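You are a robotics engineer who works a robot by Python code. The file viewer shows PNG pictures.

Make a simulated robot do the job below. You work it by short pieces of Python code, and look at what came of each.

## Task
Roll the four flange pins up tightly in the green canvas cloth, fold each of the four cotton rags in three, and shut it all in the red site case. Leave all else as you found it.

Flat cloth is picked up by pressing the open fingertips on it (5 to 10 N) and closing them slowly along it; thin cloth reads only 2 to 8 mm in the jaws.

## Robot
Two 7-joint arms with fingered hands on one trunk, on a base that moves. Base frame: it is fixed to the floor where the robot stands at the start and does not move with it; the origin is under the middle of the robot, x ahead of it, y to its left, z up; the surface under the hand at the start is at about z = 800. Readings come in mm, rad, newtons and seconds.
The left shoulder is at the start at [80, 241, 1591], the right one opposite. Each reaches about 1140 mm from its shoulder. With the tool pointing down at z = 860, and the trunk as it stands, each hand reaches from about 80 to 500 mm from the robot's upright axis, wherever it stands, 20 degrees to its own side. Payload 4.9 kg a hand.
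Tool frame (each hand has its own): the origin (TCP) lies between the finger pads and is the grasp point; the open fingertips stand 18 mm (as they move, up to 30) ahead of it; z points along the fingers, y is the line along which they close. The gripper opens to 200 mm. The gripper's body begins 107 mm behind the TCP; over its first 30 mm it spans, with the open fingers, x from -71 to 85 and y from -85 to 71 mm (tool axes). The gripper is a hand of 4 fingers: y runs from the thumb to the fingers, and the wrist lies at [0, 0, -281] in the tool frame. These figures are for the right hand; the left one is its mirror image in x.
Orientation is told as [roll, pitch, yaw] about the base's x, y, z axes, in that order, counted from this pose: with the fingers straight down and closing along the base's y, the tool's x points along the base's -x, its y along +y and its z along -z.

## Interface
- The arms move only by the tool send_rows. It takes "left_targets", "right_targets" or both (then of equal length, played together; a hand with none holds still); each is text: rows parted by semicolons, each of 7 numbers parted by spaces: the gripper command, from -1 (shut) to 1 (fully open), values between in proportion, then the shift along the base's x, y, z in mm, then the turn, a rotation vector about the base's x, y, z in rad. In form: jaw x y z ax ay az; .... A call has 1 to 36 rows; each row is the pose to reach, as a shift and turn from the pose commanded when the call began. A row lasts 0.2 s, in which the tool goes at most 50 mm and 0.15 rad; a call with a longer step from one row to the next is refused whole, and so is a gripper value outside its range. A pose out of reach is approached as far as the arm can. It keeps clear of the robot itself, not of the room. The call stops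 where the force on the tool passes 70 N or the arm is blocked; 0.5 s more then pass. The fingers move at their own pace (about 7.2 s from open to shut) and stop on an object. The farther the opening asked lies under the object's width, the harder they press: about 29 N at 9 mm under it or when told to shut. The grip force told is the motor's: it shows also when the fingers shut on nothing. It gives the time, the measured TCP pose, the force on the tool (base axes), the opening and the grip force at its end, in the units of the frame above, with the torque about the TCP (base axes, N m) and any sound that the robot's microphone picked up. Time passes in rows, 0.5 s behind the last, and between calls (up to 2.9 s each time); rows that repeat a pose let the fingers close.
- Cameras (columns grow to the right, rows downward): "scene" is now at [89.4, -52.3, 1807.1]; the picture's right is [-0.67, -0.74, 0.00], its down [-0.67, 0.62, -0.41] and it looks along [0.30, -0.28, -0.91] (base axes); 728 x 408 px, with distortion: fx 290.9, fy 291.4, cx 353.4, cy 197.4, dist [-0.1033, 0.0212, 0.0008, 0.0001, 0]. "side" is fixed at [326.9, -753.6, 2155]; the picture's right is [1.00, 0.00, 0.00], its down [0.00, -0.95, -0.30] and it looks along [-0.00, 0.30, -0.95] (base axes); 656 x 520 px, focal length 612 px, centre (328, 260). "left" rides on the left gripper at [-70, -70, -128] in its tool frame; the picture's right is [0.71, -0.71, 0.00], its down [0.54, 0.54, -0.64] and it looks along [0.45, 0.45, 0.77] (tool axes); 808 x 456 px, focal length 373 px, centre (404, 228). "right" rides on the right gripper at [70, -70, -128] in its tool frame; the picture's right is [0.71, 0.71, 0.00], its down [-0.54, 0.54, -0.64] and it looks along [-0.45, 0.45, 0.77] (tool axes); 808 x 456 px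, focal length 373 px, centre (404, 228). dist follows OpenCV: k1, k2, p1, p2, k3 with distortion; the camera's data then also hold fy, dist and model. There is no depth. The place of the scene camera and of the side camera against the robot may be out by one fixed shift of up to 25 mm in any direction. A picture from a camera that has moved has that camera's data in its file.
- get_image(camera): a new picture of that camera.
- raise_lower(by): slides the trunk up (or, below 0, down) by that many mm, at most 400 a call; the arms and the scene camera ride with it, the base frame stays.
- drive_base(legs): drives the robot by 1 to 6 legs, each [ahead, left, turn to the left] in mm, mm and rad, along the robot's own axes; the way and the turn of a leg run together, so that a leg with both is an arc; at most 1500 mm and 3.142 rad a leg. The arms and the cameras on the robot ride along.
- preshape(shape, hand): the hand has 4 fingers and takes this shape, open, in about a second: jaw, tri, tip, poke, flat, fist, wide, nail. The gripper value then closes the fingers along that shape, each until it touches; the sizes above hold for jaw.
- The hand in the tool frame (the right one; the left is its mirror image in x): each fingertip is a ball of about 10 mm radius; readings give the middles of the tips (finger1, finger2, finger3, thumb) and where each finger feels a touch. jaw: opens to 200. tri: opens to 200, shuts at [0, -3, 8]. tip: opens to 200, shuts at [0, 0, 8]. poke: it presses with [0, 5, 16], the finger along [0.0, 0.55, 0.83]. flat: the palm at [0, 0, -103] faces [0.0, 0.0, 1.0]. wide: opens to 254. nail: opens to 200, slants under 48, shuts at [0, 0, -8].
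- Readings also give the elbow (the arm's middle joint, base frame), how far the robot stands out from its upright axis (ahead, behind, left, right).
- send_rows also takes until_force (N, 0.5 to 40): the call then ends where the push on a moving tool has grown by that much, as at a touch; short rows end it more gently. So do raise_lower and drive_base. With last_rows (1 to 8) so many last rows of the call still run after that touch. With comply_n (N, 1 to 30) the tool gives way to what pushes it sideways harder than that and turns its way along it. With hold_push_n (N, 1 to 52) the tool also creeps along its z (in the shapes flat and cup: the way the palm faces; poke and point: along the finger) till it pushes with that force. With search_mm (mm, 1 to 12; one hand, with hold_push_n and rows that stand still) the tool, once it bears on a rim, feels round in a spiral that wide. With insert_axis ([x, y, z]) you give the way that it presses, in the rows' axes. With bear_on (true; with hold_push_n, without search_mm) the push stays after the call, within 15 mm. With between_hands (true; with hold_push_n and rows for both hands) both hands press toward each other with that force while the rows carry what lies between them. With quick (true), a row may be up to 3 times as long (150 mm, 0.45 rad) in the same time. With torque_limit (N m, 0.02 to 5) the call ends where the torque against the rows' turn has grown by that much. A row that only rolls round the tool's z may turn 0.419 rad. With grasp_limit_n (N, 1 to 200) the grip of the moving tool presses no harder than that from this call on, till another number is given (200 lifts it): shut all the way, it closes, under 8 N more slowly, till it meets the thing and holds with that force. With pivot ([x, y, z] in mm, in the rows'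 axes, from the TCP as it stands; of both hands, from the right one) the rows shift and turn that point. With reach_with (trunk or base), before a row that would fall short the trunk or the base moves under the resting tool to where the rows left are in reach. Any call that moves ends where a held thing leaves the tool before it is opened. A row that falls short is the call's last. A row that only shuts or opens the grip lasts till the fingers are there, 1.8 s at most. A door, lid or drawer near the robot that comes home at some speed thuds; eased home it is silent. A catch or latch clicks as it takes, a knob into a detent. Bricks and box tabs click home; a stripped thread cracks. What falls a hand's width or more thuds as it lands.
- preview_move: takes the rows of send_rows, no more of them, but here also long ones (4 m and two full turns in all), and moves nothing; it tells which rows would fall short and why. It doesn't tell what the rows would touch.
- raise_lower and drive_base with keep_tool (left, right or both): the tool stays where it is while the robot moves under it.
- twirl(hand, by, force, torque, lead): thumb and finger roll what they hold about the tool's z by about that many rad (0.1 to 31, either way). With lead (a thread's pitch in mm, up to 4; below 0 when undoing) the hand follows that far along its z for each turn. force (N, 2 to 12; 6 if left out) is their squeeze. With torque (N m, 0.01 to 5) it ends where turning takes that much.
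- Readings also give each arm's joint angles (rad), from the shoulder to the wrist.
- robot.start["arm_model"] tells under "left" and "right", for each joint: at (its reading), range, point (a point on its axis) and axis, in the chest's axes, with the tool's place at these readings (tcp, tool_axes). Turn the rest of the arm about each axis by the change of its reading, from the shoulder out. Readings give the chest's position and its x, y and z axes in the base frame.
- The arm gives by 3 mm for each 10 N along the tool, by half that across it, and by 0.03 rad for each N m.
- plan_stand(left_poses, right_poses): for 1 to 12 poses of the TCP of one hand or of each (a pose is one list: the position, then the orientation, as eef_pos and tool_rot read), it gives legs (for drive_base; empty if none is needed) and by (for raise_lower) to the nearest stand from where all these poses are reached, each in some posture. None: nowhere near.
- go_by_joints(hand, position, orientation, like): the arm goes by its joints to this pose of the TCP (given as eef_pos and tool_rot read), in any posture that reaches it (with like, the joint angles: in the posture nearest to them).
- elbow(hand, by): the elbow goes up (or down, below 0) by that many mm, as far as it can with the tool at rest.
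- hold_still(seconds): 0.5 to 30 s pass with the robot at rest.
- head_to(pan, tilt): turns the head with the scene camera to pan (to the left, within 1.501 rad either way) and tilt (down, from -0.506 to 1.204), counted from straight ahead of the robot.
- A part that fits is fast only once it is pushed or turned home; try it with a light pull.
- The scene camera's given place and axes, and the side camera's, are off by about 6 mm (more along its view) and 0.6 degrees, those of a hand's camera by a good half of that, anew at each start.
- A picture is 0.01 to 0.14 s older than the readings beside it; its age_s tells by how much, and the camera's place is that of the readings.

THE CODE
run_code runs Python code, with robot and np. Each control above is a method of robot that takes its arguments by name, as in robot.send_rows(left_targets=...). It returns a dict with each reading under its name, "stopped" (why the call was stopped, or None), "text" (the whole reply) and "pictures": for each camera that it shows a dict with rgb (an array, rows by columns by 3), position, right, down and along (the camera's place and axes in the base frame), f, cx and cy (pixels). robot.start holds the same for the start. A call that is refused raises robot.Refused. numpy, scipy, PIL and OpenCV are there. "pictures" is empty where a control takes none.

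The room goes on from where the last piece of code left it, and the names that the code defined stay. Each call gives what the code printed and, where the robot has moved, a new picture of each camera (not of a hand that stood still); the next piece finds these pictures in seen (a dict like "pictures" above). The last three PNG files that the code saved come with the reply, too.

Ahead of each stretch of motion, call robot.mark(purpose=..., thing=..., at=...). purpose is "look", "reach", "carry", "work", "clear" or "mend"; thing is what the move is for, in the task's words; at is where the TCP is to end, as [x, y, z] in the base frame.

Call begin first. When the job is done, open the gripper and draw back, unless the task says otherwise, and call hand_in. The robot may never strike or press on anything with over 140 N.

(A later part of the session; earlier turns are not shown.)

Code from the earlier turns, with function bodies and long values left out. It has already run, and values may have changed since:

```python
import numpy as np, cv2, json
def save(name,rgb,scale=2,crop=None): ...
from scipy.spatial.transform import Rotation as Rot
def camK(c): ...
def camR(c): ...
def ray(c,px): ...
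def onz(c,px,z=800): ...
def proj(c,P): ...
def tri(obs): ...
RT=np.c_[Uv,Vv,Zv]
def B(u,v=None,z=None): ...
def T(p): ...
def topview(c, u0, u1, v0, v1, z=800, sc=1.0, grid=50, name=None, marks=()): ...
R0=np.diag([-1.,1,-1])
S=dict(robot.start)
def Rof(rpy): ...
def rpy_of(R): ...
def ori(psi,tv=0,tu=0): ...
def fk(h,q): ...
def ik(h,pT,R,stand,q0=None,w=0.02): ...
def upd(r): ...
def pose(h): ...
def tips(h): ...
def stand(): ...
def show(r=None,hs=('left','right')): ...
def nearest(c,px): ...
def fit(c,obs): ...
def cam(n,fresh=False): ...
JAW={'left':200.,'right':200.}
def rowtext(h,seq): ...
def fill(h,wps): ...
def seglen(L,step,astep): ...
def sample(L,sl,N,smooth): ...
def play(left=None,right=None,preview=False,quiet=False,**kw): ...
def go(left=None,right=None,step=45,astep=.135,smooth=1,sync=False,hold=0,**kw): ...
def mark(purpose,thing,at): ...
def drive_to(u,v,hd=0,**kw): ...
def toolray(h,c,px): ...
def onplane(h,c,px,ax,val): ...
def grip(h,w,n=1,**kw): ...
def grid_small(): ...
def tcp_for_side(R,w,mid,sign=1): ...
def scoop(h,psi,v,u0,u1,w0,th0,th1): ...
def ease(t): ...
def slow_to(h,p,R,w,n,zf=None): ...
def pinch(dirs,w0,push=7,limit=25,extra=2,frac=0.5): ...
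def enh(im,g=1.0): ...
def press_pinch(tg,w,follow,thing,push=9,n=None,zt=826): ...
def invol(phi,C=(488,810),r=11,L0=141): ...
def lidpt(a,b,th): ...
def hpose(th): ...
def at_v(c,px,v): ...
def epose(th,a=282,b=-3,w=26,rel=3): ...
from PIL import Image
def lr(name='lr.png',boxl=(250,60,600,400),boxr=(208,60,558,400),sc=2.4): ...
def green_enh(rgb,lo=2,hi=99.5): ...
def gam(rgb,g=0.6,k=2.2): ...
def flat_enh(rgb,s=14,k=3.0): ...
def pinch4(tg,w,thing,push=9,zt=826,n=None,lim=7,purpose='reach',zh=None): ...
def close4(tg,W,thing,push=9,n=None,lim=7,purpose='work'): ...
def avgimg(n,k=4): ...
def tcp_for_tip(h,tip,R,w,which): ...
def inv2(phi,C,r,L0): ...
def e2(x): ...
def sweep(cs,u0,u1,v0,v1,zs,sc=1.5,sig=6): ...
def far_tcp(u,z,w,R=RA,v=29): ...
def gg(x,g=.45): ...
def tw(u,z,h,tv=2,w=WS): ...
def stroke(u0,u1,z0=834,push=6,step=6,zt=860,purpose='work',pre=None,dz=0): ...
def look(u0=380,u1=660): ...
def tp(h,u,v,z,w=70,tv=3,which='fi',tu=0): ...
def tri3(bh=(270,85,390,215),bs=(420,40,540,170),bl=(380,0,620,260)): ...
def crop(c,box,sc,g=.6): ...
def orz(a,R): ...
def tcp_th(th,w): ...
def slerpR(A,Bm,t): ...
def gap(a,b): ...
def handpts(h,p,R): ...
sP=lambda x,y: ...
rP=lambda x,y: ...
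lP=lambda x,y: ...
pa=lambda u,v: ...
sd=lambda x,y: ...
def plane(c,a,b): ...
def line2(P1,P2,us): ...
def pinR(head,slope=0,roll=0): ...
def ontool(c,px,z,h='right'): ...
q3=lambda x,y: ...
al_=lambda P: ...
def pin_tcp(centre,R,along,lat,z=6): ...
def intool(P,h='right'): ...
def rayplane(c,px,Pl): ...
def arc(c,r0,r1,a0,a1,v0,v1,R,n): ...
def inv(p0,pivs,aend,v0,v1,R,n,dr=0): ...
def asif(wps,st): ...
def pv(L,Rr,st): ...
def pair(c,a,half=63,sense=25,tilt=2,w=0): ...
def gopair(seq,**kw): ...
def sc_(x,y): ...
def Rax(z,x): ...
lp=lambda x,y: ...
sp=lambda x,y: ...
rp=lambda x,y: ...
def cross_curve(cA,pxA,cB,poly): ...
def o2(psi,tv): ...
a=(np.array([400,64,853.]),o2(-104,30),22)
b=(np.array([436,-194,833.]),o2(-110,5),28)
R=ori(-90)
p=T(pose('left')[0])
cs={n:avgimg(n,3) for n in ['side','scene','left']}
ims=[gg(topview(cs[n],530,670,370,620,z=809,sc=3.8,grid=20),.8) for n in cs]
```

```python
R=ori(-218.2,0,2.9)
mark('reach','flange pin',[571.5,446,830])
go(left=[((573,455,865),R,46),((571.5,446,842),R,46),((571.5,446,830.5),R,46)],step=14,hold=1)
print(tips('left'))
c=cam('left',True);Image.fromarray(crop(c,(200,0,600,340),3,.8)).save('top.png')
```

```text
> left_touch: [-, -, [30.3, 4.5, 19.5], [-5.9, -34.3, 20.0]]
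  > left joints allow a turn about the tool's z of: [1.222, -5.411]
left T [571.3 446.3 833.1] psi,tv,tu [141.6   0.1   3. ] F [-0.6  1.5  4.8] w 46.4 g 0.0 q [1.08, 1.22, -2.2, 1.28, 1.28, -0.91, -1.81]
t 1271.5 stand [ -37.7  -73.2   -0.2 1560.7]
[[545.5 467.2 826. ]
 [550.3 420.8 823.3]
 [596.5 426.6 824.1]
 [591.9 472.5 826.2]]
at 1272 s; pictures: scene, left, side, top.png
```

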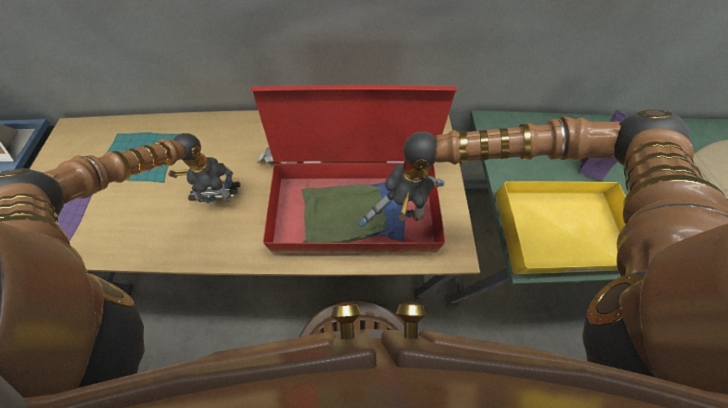

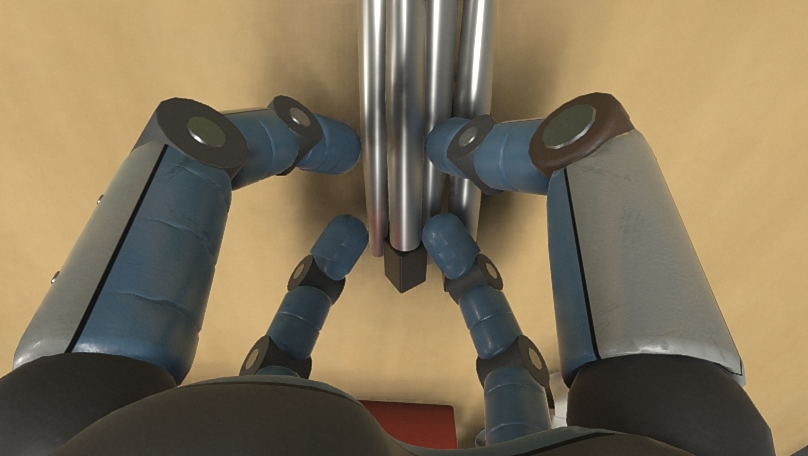

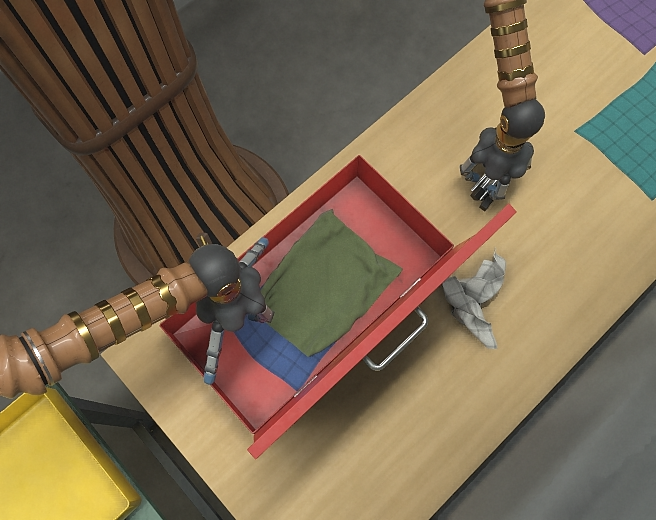

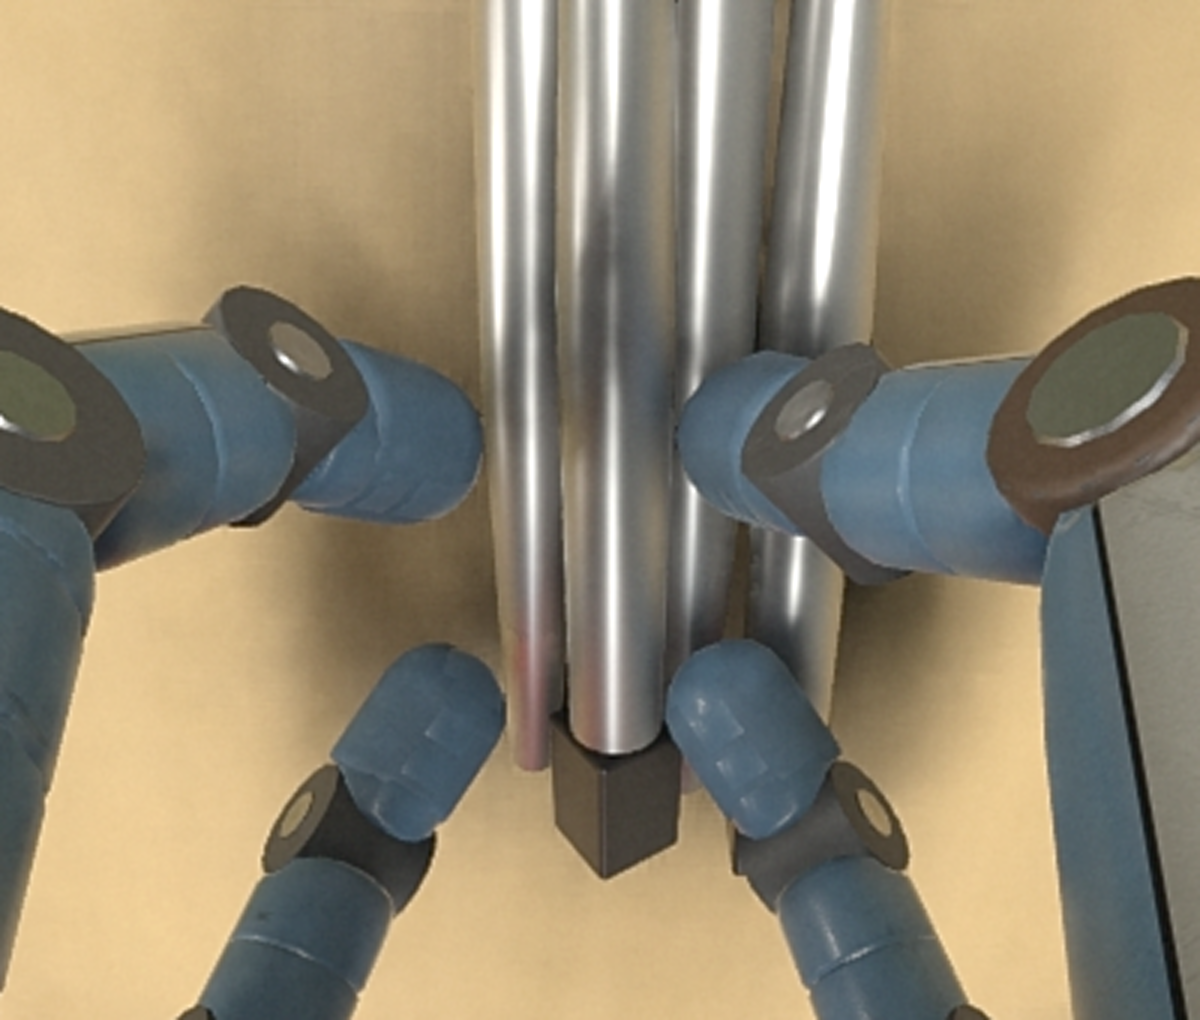

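```python
mark('work','flange pin',[575.5,446.5,832])
play(left=[(np.array([575.5,446.7,831.5]),R,w) for w in (40,30,0,0,0,0,0)],grasp_limit_n=16)
print(tips('left'))
mark('carry','flange pin',[570,440,900])
go(left=[((575.5,446.7,845),R,0),((570,440,890),R,0)],step=12,hold=2)
print(tips('left'))
c=cam('left',True);Image.fromarray(crop(c,(200,0,600,340),3,.8)).save('top.png')
```

```text
STOPPED: stopped in row 2 (left hand): the held thing left the tool; the commanded pose is now the measured one
  > left_mean force: [-0.51, 0.56, 3.9]
  > left_touch: [[-12.1, -3.0, 11.7], [1.9, 12.4, 11.7], [13.8, 2.6, 13.0], [-4.5, -16.7, 11.8]]
  > right_mean force: [0.37, -0.33, -0.04]
  > left joints allow a turn about the tool's z of: [1.222, -5.411]
  > stopped in row 2 (left hand): the held thing left the tool; the commanded pose is now the measured one
left T [574.9 446.1 830.8] psi,tv,tu [142.   -0.    2.9] F [-0.9  0.   3.1] w 38.9 g 15.7 q [1.08, 1.21, -2.19, 1.26, 1.28, -0.91, -1.81]
t 1272.9 stand [ -37.7  -73.2   -0.2 1560.5]
[[560.7 452.8 830. ]
 [563.  435.8 829.4]
 [591.4 437.9 828.1]
 [586.9 460.9 828.7]]
STOPPED: stopped in row 4 (left hand): the held thing left the tool; the commanded pose is now the measured one
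  > left joints allow a turn about the tool's z of: [1.222, -5.411]
  > stopped in row 4 (left hand): the held thing left the tool; the commanded pose is now the measured one
left T [573.6 445.9 853.3] psi,tv,tu [142.   -0.    2.9] F [-2.4  1.2  0. ] w 26.2 g 0.0 q [1.1, 1.24, -2.18, 1.33, 1.28, -0.94, -1.79]
t 1274.0 stand [ -37.7  -73.2   -0.2 1560.5]
[[556.3 459.2 846.2]
 [560.  429.2 844.1]
 [591.2 433.4 845.6]
 [587.8 463.9 846.1]]
at 1275 s; pictures: scene, left, side, top.png
```

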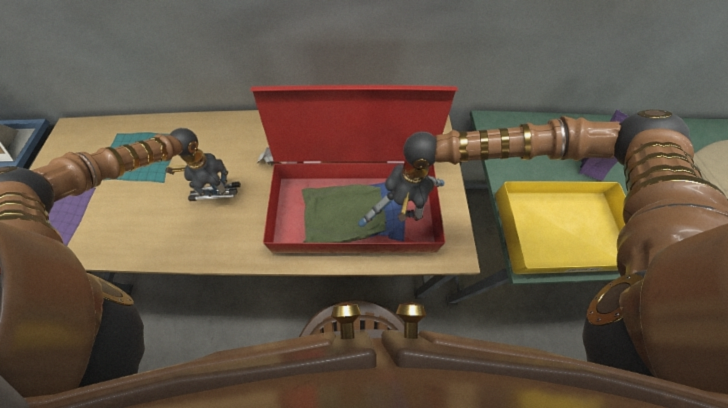

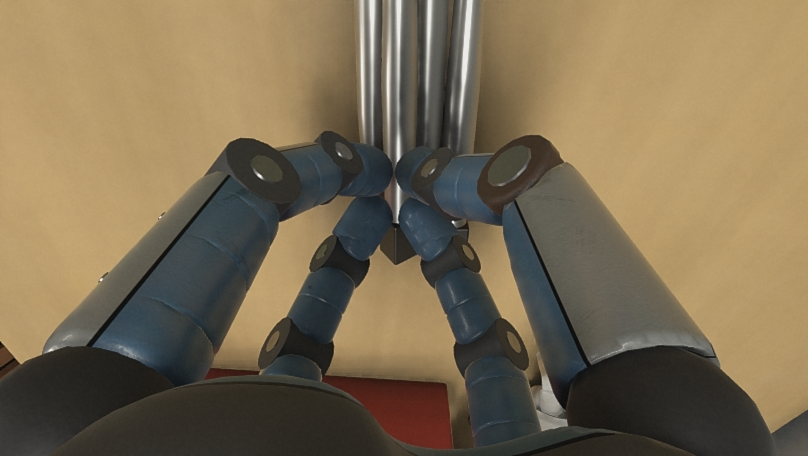

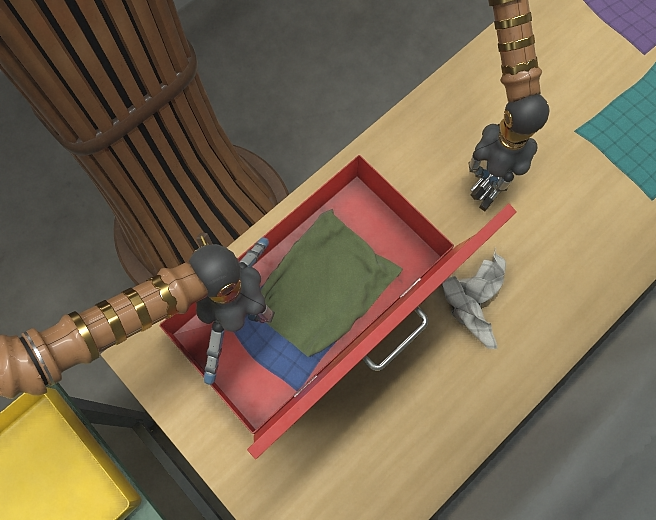

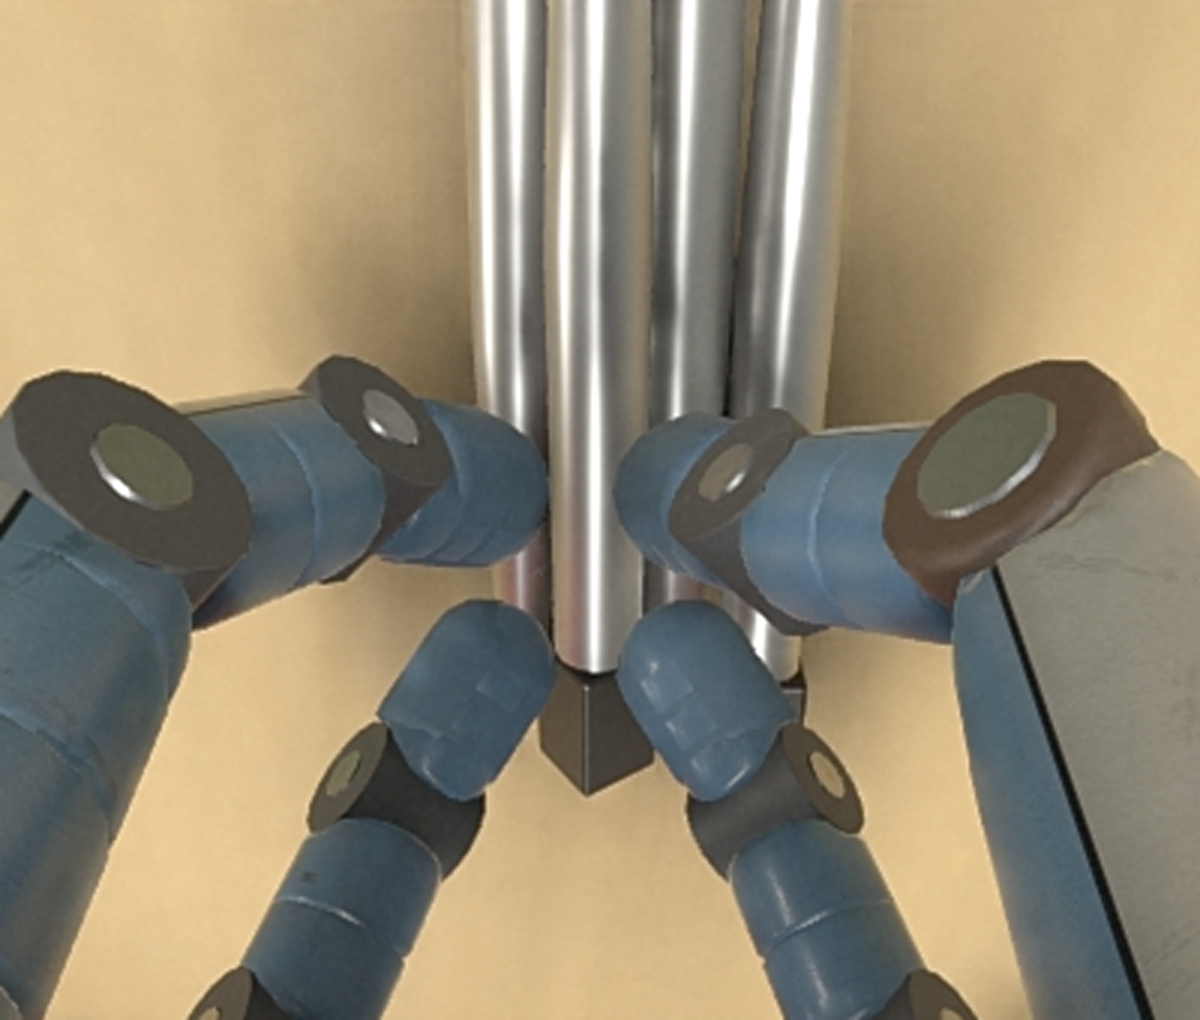

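```python
def camL():
    c=avgimg('left',3);c['cx']=c['cx']-9;return c
c=camL();print(proj(c,B(tips('left'))))
Image.fromarray(gg(topview(c,530,640,370,590,z=808,sc=8,grid=10),.8)).save('top.png')
```

```text
[[359.7 170.6]
 [363.8 225.1]
 [430.5 226. ]
 [435.3 168.4]]
at 1275 s; pictures: top.png
```

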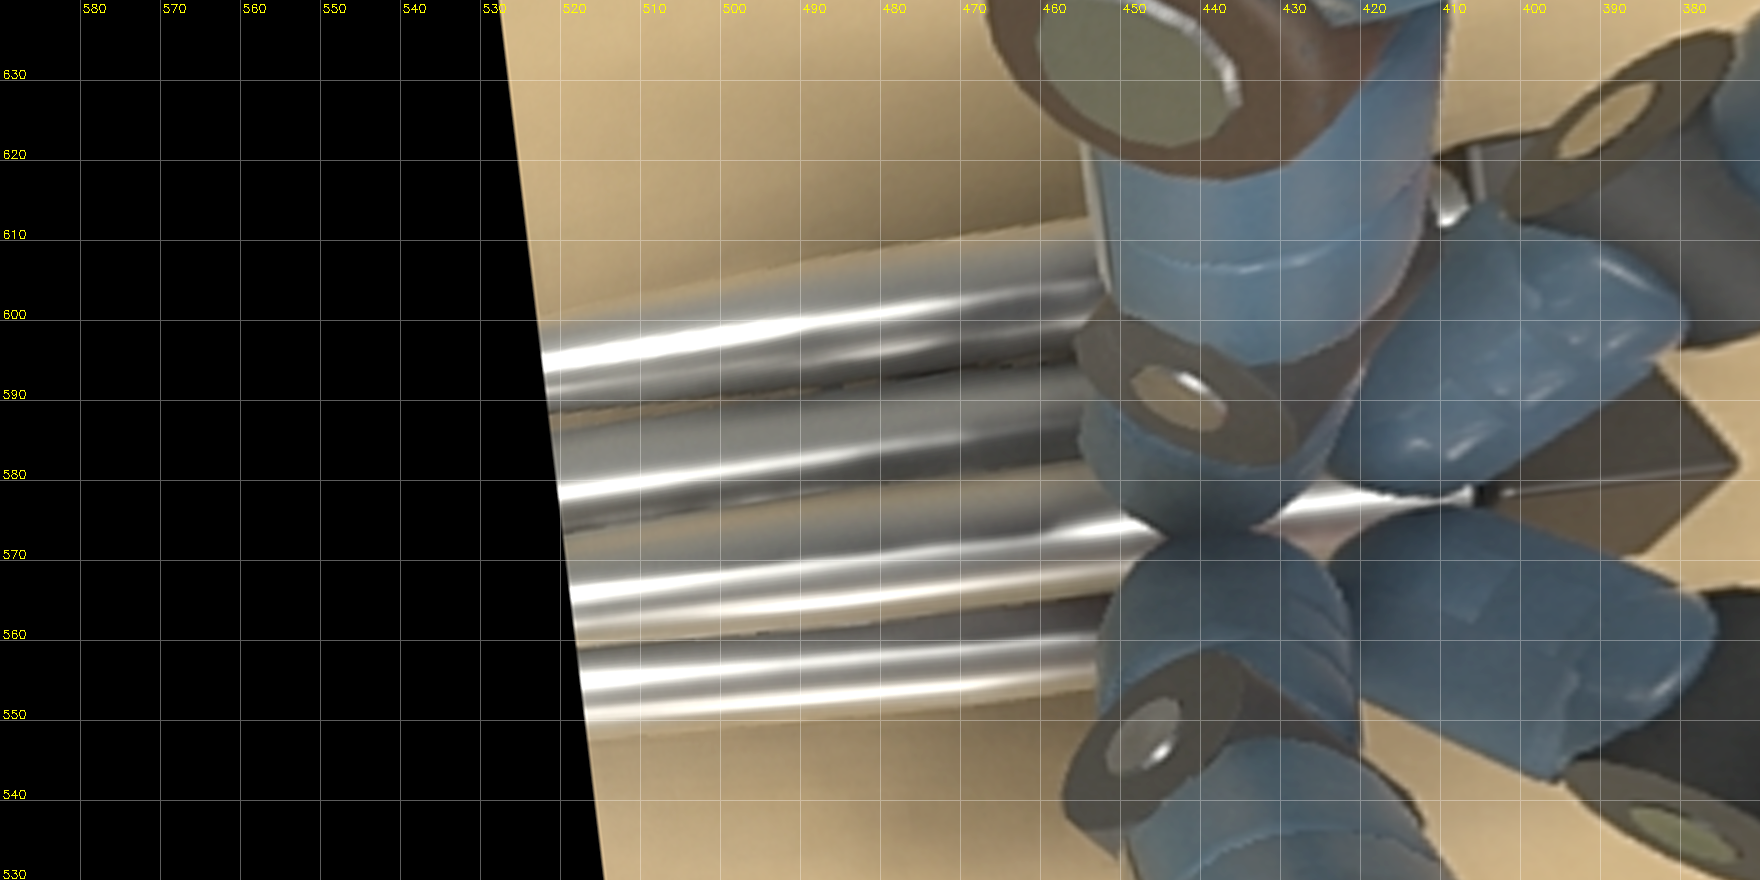

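```python
def camL():
    c=avgimg('left',3);c['cx']=c['cx']-11;return c
def scoop_pick(c,head,side,w=40,path=((-20,836.5),(-15,835.5),(-10,833),(-5,826),(0,820.5),(3,819.5),(0,819.5)),pre=True,thing='flange pin'):
    "c: pin centre (u,v); head: heading of its axis; side +1: neighbours lie on the far side"
    R=ori(-225+head-90);n=np.array([np.sin(np.radians(head)),-np.cos(np.radians(head))])*side
    P=[(np.r_[np.array(c)+n*d,z],R,w) for d,z in path]
    mark('reach',thing,P[-1][0])
    go(left=[(P[0][0]+[0,0,16],R,w),P[0]],step=16,quiet=True)
    r=play(left=P[1:]+[P[-1]])
    return R
R=scoop_pick((557.3,496),94.5,1)
print(tips('left'))
c=camL();Image.fromarray(crop(c,(200,0,600,340),3,.8)).save('top.png')
```

```text
> left_touch: [-, -, [21.0, -6.1, 14.2], [2.2, -28.5, 19.0]]
  > left joints allow a turn about the tool's z of: [0.873, -5.411]
left T [560.2 496.6 831.8] psi,tv,tu [139.3  -1.3   0.7] F [-4.9 -0.3 32.5] w 38.9 g 0.1 q [1.16, 1.2, -2.17, 1.21, 1.36, -0.88, -2.04]
t 1278.5 stand [ -37.7  -73.3   -0.2 1559.8]
[[538.2 515.6 823.2]
 [541.6 474.5 823.8]
 [577.4 481.8 827.1]
 [578.3 518.3 824.7]]
at 1278 s; pictures: scene, left, side, top.png
```

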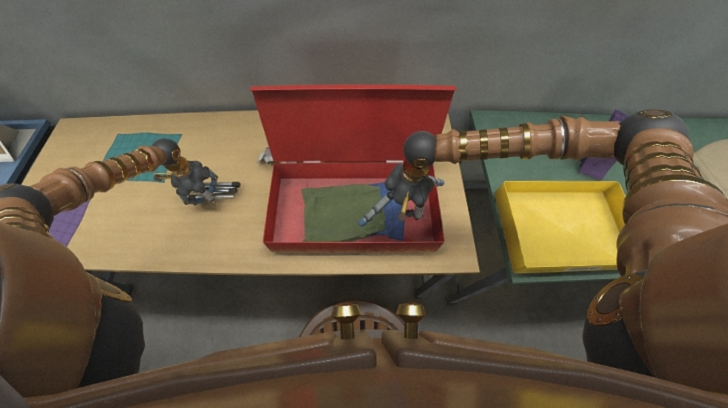

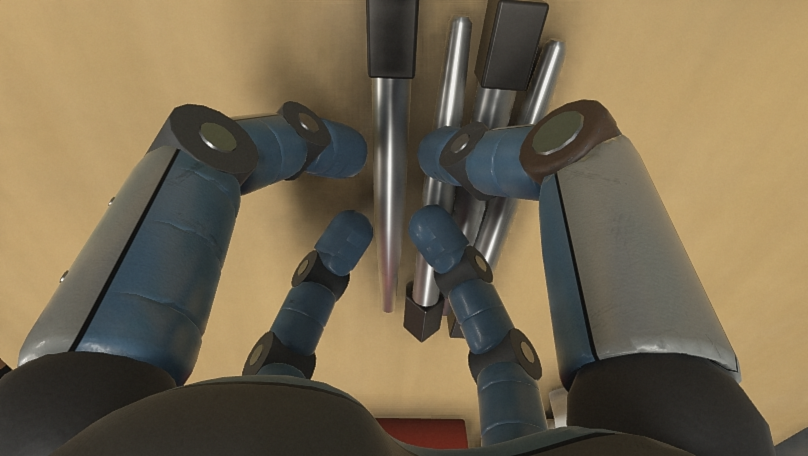

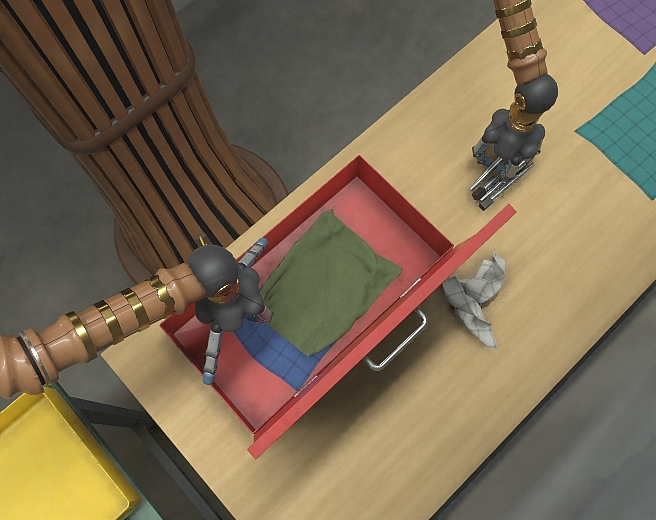

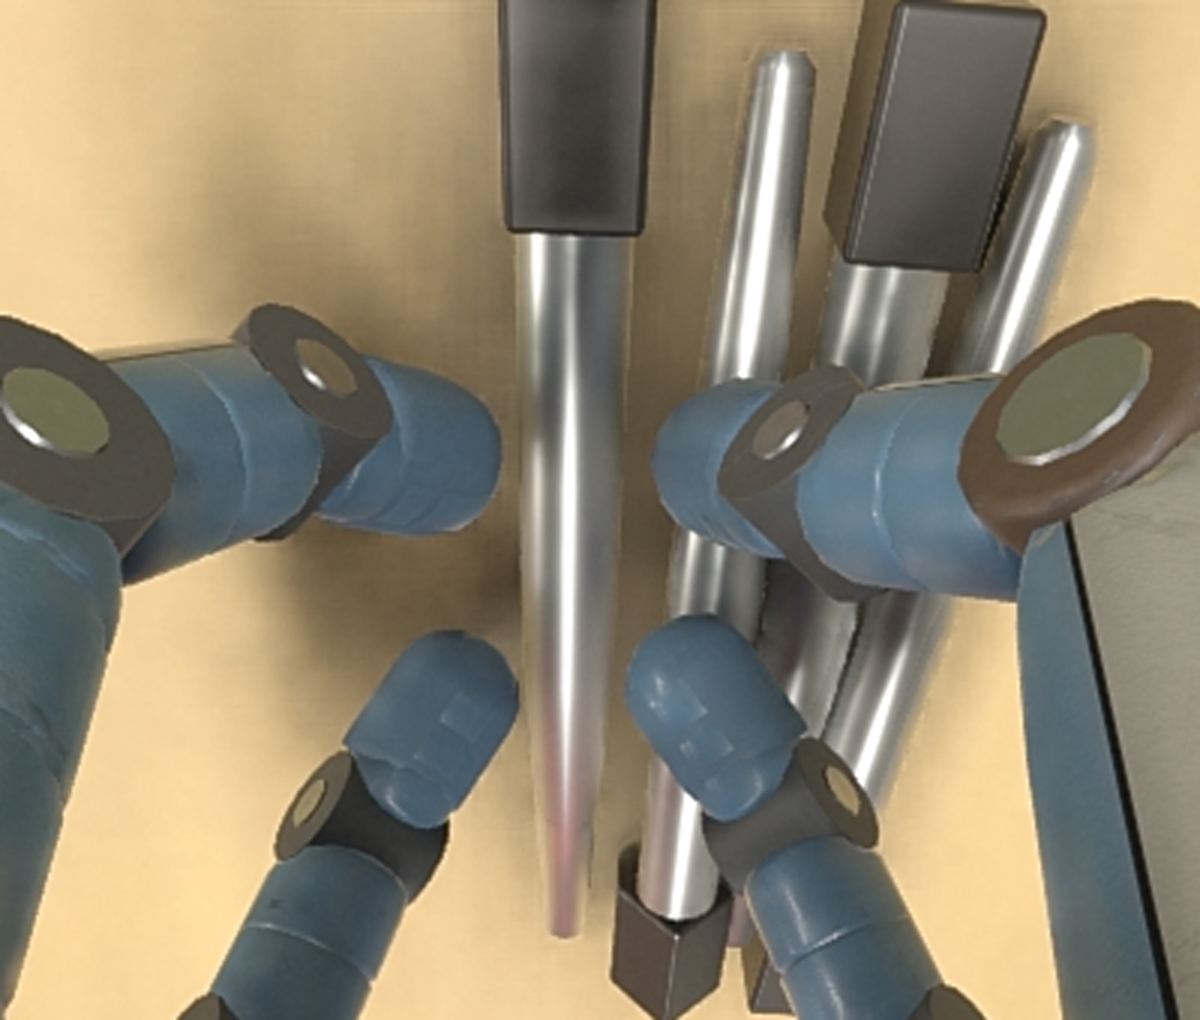

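```python
mark('mend','flange pin',[537,494.5,820])
n=np.array([np.sin(np.radians(94.5)),-np.cos(np.radians(94.5))]);c0=np.array([557.3,496])
P=[(np.r_[c0+n*d,z],R,40) for d,z in ((0,838),(-9,838),(-10.5,833),(-10.5,830.5),(-16,830),(-23,830),(-31,830),(-31,830),(-24,826),(-21,821),(-21,819.5),(-21,819.5))]
p=T(pose('left')[0]);print(p)
r=play(left=P)
print(tips('left'))
c=camL();Image.fromarray(crop(c,(200,0,600,340),3,.8)).save('top.png')
```

```text
[560.2 496.6 831.8]
  > left_touch: [[-26.8, -3.3, 18.2], [3.8, 28.4, 19.3], [24.6, -3.9, 17.2], [3.2, -26.2, 17.4]]
  > left joints allow a turn about the tool's z of: [0.873, -5.411]
left T [533.8 493.  818.5] psi,tv,tu [140.    1.1  -0.5] F [-8.5 -1.3 31.7] w 39.9 g 0.0 q [1.18, 1.18, -2.19, 1.2, 1.38, -0.9, -2.05]
t 1281.4 stand [ -37.9  -73.2   -0.1 1561.3]
[[509.8 510.2 810.9]
 [514.  469.9 811.2]
 [551.9 474.  810.8]
 [551.1 513.3 811.1]]
at 1281 s; pictures: scene, left, side, top.png
```

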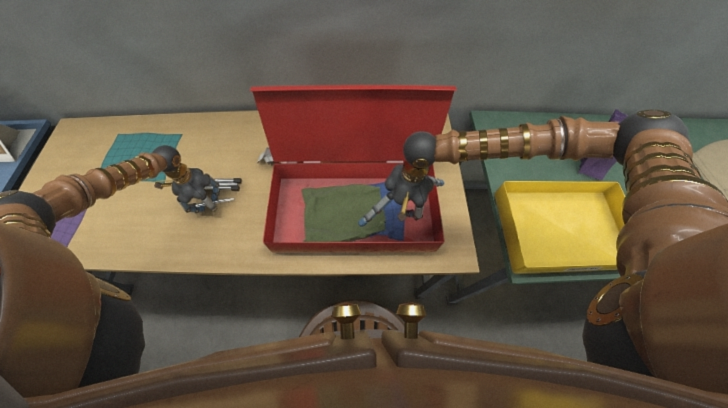

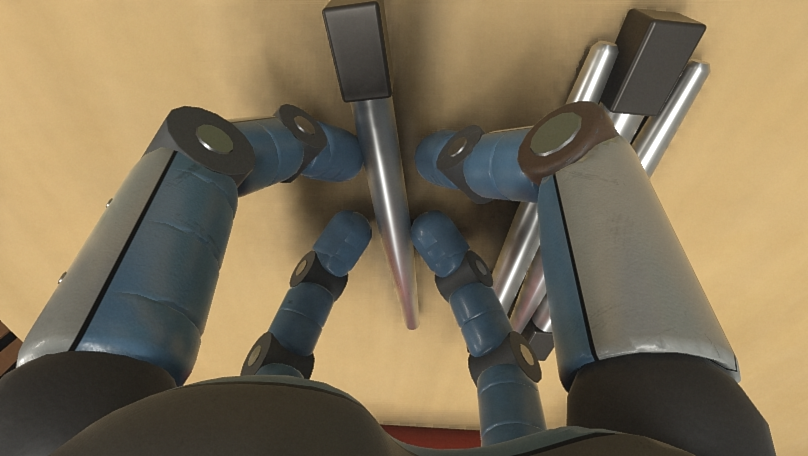

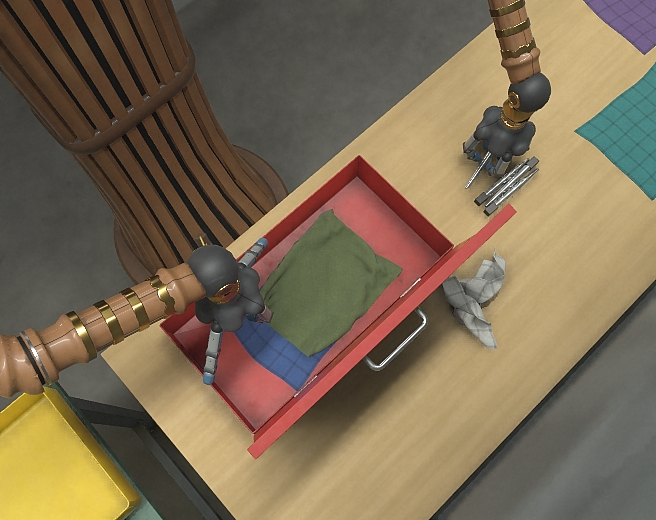

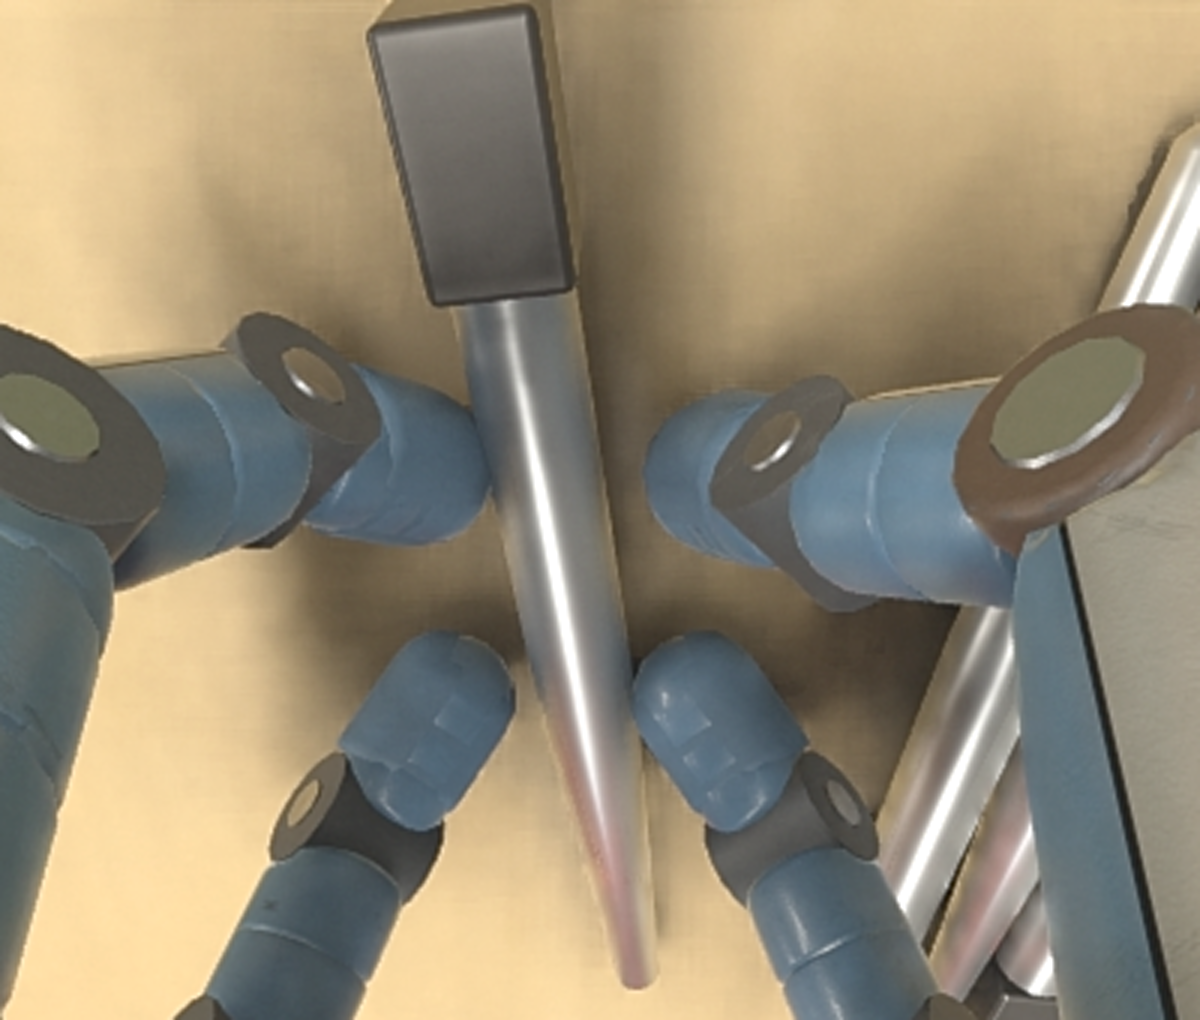

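```python
p,R=pose('left');p=T(p)
mark('work','flange pin',[533,493,819])
play(left=[(p+[0,0,9.5],R,40)]*2,quiet=True);print(T(pose('left')[0]),T(S['left_force']))
p=T(pose('left')[0])
play(left=[(p,R,0)]*6,grasp_limit_n=18,hold_push_n=5)
print(tips('left'))
mark('carry','flange pin',[530,480,900])
p=T(pose('left')[0])
r=go(left=[(p+[0,0,12],R,0),(p+[-3,-5,50],R,0)],step=12,hold=2)
print(tips('left'))
c=camL();Image.fromarray(crop(c,(200,0,600,340),3,.8)).save('top.png')
```

```text
[534.4 491.8 820.2] [-5.3 -1.9 11.2]
  > left_mean force: [0.67, 0.02, 4.31]
  > left_touch: [[-14.1, -0.4, 6.6], [1.1, 12.4, 6.6], [9.8, 0.6, 7.2], [-4.2, -11.9, 7.2]]
  > right_mean force: [0.32, -0.28, -0.98]
  > left joints allow a turn about the tool's z of: [0.873, -5.411]
left T [534.4 493.  818.9] psi,tv,tu [139.8   1.3  -1. ] F [0.9 0.7 4.8] w 25.6 g 18.2 q [1.19, 1.18, -2.19, 1.22, 1.38, -0.9, -2.06]
t 1284.0 stand [ -37.7  -73.2   -0.2 1561.2]
[[516.8 501.  815.8]
 [520.6 481.5 814.4]
 [547.2 486.6 814.8]
 [544.8 505.5 812.1]]
  > left_mean force: [-1.03, 2.47, -2.97]
  > left_touch: [[-14.4, -1.8, 8.9], [0.7, 11.4, 7.3], [9.2, 1.0, 9.5], [-4.0, -12.2, 8.2]]
  > right_mean force: [-0.01, -0.51, -0.83]
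  > left joints allow a turn about the tool's z of: [1.047, -5.585]
left T [530.9 488.8 867.2] psi,tv,tu [139.8   1.4  -0.6] F [-2.6  0.9 -2.9] w 25.8 g 18.0 q [1.23, 1.26, -2.17, 1.37, 1.35, -0.96, -1.97]
t 1286.1 stand [ -37.7  -73.2   -0.2 1561.1]
[[514.5 498.4 863. ]
 [517.3 477.3 861.7]
 [543.6 482.4 863.1]
 [541.6 501.9 862. ]]
at 1286 s; pictures: scene, left, side, top.png
```

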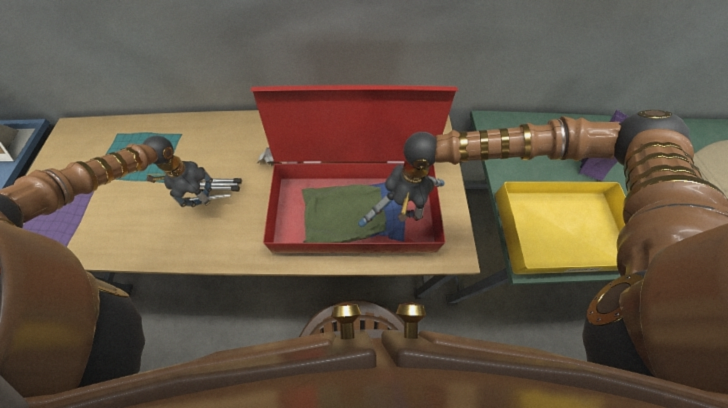

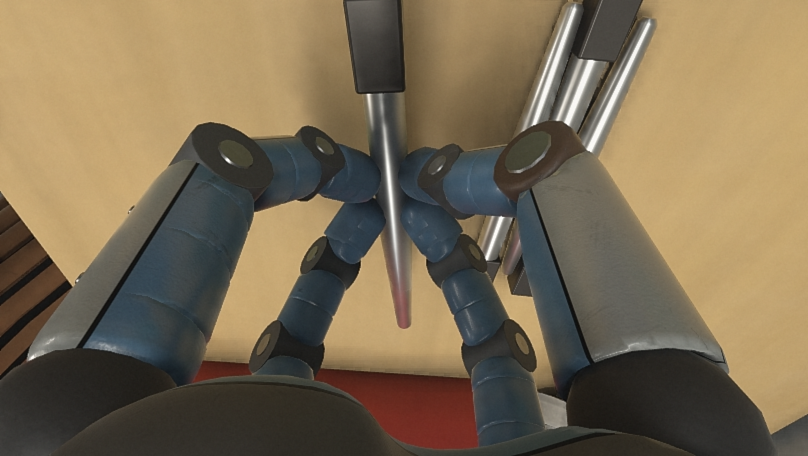

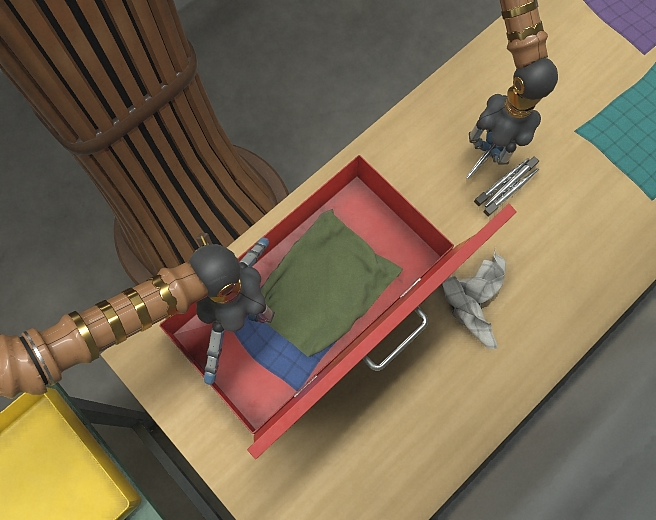

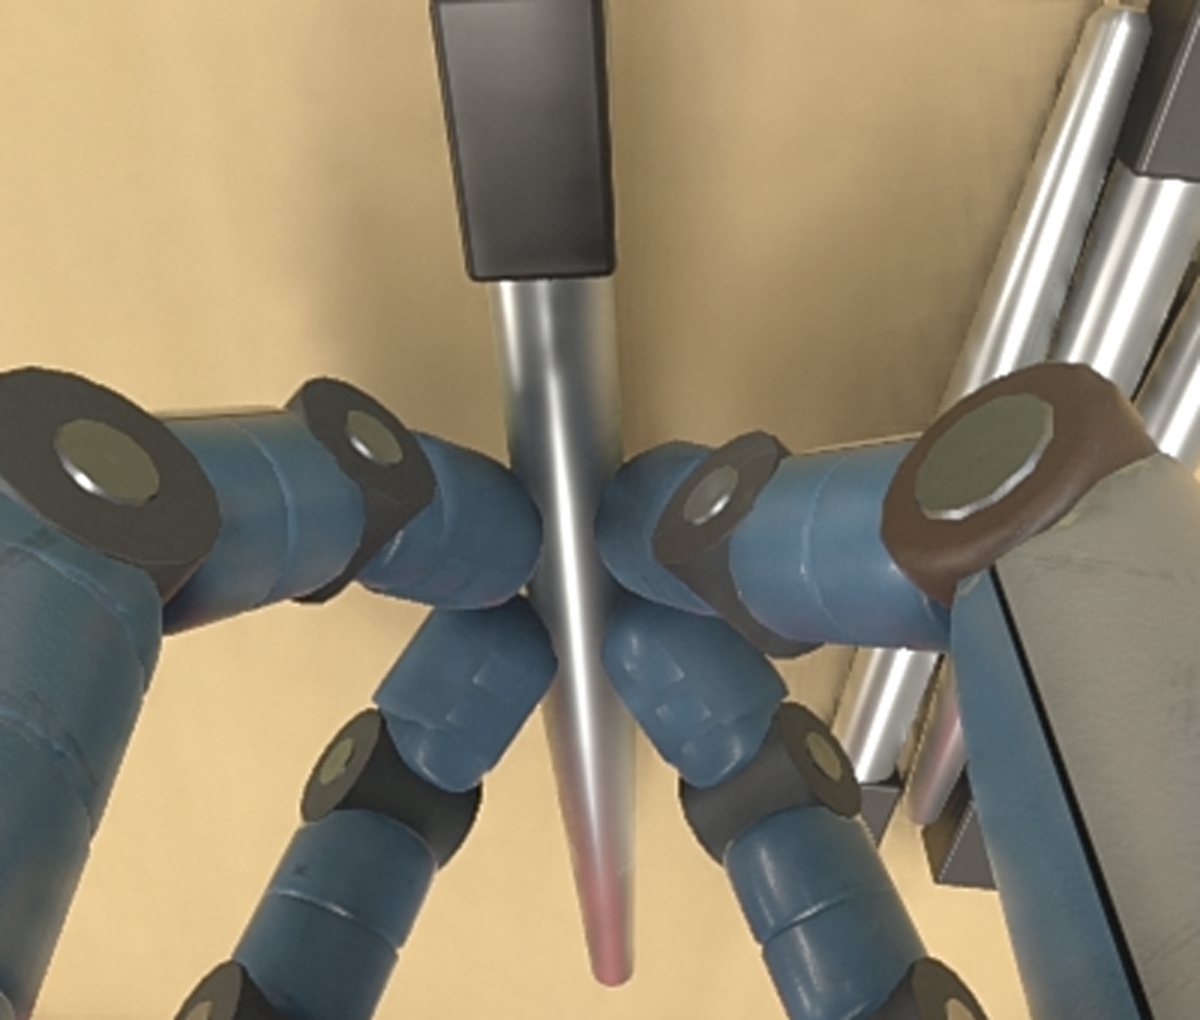

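```python
def held_pin(c,neck,tip,dz=11.5):
    "mid point and heading (tip->head) of the held pin, relative to the TCP"
    p=T(pose('left')[0]);a=T(onz(c,neck,p[2]-dz+9));b=T(onz(c,tip,p[2]-dz));d=(a-b)[:2];Ls=np.linalg.norm(d);d/=Ls
    mid=(a[:2]+d*29+b[:2])/2;print('len',Ls+29,'mid',mid,'head',np.degrees(np.arctan2(d[1],d[0])));return mid-p[:2],np.degrees(np.arctan2(d[1],d[0]))
def place_pose(off,hd,target,head,z,w=0):
    a=(head-hd+180)%360-180;Rz=np.array([[np.cos(np.radians(a)),-np.sin(np.radians(a))],[np.sin(np.radians(a)),np.cos(np.radians(a))]])
    e=Rot.from_matrix(RT.T@pose('left')[1]@R0).as_euler('zyx',degrees=True)
    return (np.r_[np.array(target)-Rz@off,z],ori(e[0]+a),w)
off,hd=held_pin(c,(381,93),(404,327))
W=place_pose(off,hd,(500,-100),185,827);print(W[0])
mark('carry','flange pin',W[0])
p,R=pose('left')
go(left=[((510,430,945),slerpR(R,W[1],.15),0),((490,250,975),slerpR(R,W[1],.55),0),((490,20,950),W[1],0),(W[0]+[0,8,70],W[1],0),(W[0]+[0,0,22],W[1],0)],right=[((440,-330,1010),ori(-62),40)],step=40,smooth=2,quiet=True)
go(left=[W],step=8,hold=1)
print(tips('left'))
c=camL();Image.fromarray(gg(c['rgb'],.6)).save('top.png')
```

```text
len 181.77502596344988 mid [531. 477.] head 98.84729836311496
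[488.2 -99.4 827. ]
  > left_touch: [[-14.2, -2.4, 8.8], [0.9, 12.1, 8.7], [9.6, 1.1, 8.8], [-4.4, -10.8, 6.5]]
  > left joints allow a turn about the tool's z of: [3.84, -2.967]
left T [488.5 -99.6 826.9] psi,tv,tu [-133.8    0.1    0.1] F [-1.9  0.4 -1.8] w 26.0 g 17.9 q [0.46, 0.77, -1.82, 1.5, 0.76, -1.35, 0.47]
t 1293.4 stand [ -37.7  -73.2   -0.2 1560.6]
[[ 478.6 -114.2  822.3]
 [ 499.1 -113.7  820.8]
 [ 495.6  -87.1  823. ]
 [ 476.   -88.6  822. ]]
at 1293 s; pictures: scene, right, left, side, top.png
```

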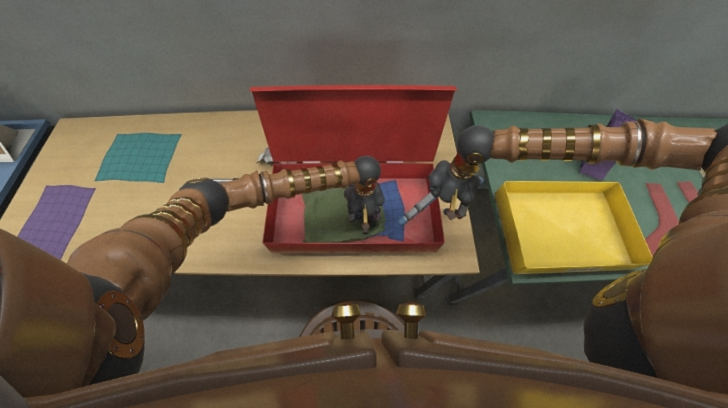

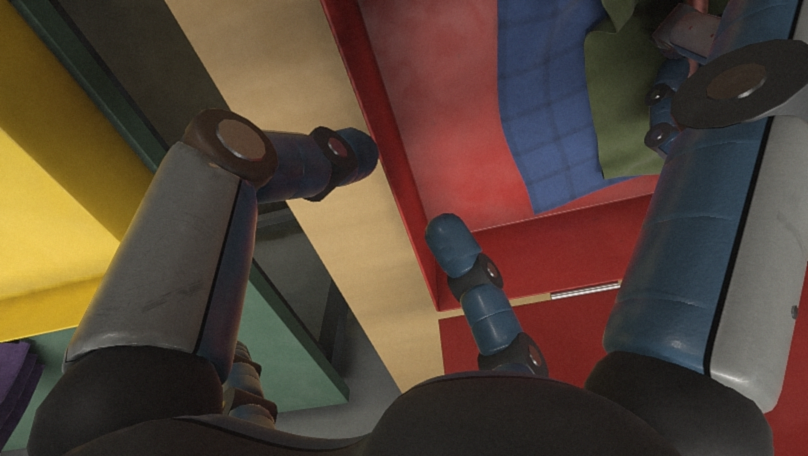

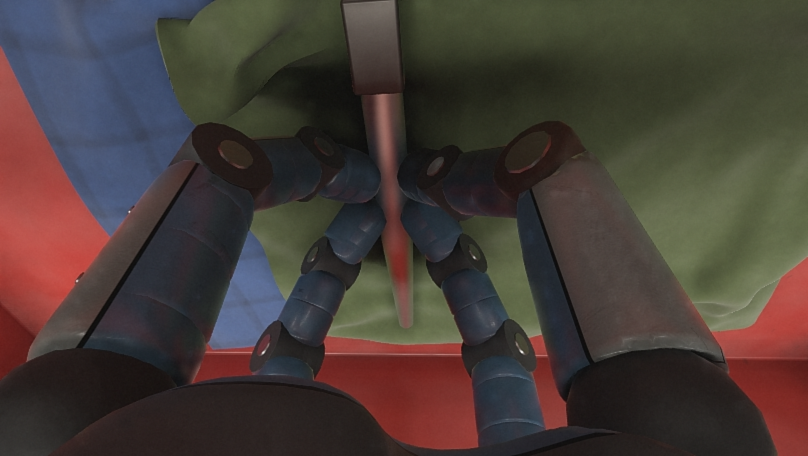

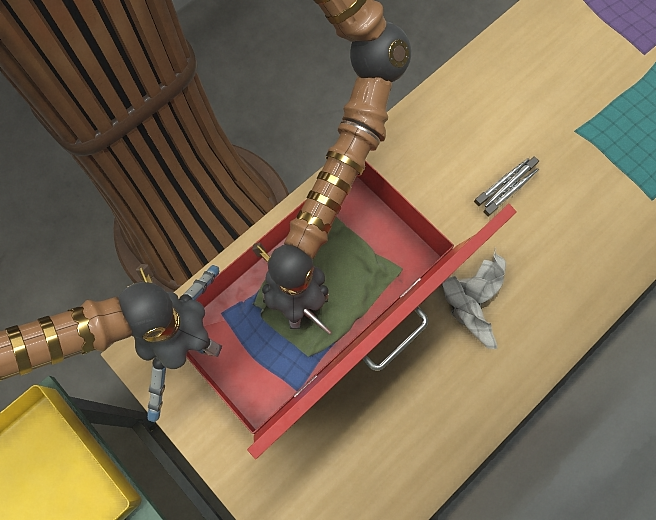

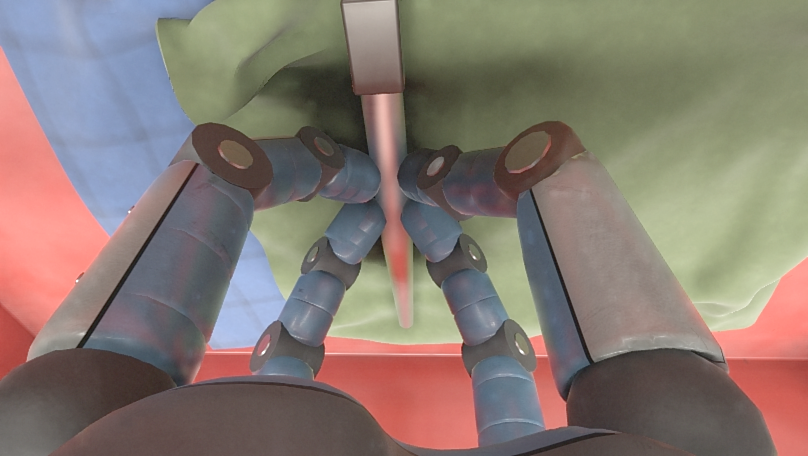

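```python
def release_return(hover,hR,w=40):
    p,R=pose('left');p=T(p)
    mark('clear','flange pin',p+[0,0,60])
    play(left=[(p,R,w)]*3,quiet=True)
    go(left=[(p+[0,0,25],R,w),(p+[0,10,70],R,w)],step=25,smooth=0,quiet=True)
    c=camL()
    mark('reach','flange pin',hover)
    go(left=[((490,20,955),slerpR(R,hR,.1),w),((500,250,970),slerpR(R,hR,.55),w),((560,430,935),hR,w),(hover,hR,w)],step=45,smooth=1,hold=1)
    return c
c1=release_return((600,490,885),ori(-226))
c=camL()
Image.fromarray(np.vstack([cv2.resize(gg(c1['rgb'],.6),(1380,779)),gg(topview(c,555,665,360,590,z=808,sc=6,grid=10),.8)])).save('top.png')
```

```text
> left joints allow a turn about the tool's z of: [0.873, -5.236]
left T [600.  489.5 884.4] psi,tv,tu [133.8   0.1  -0.1] F [-2.4  0.3 -0.3] w 40.7 g 0.1 q [1.1, 1.27, -2.13, 1.22, 1.45, -0.96, -2.14]
t 1300.8 stand [ -37.7  -73.2   -0.2 1561. ]
at 1301 s; pictures: scene, left, side, top.png
```

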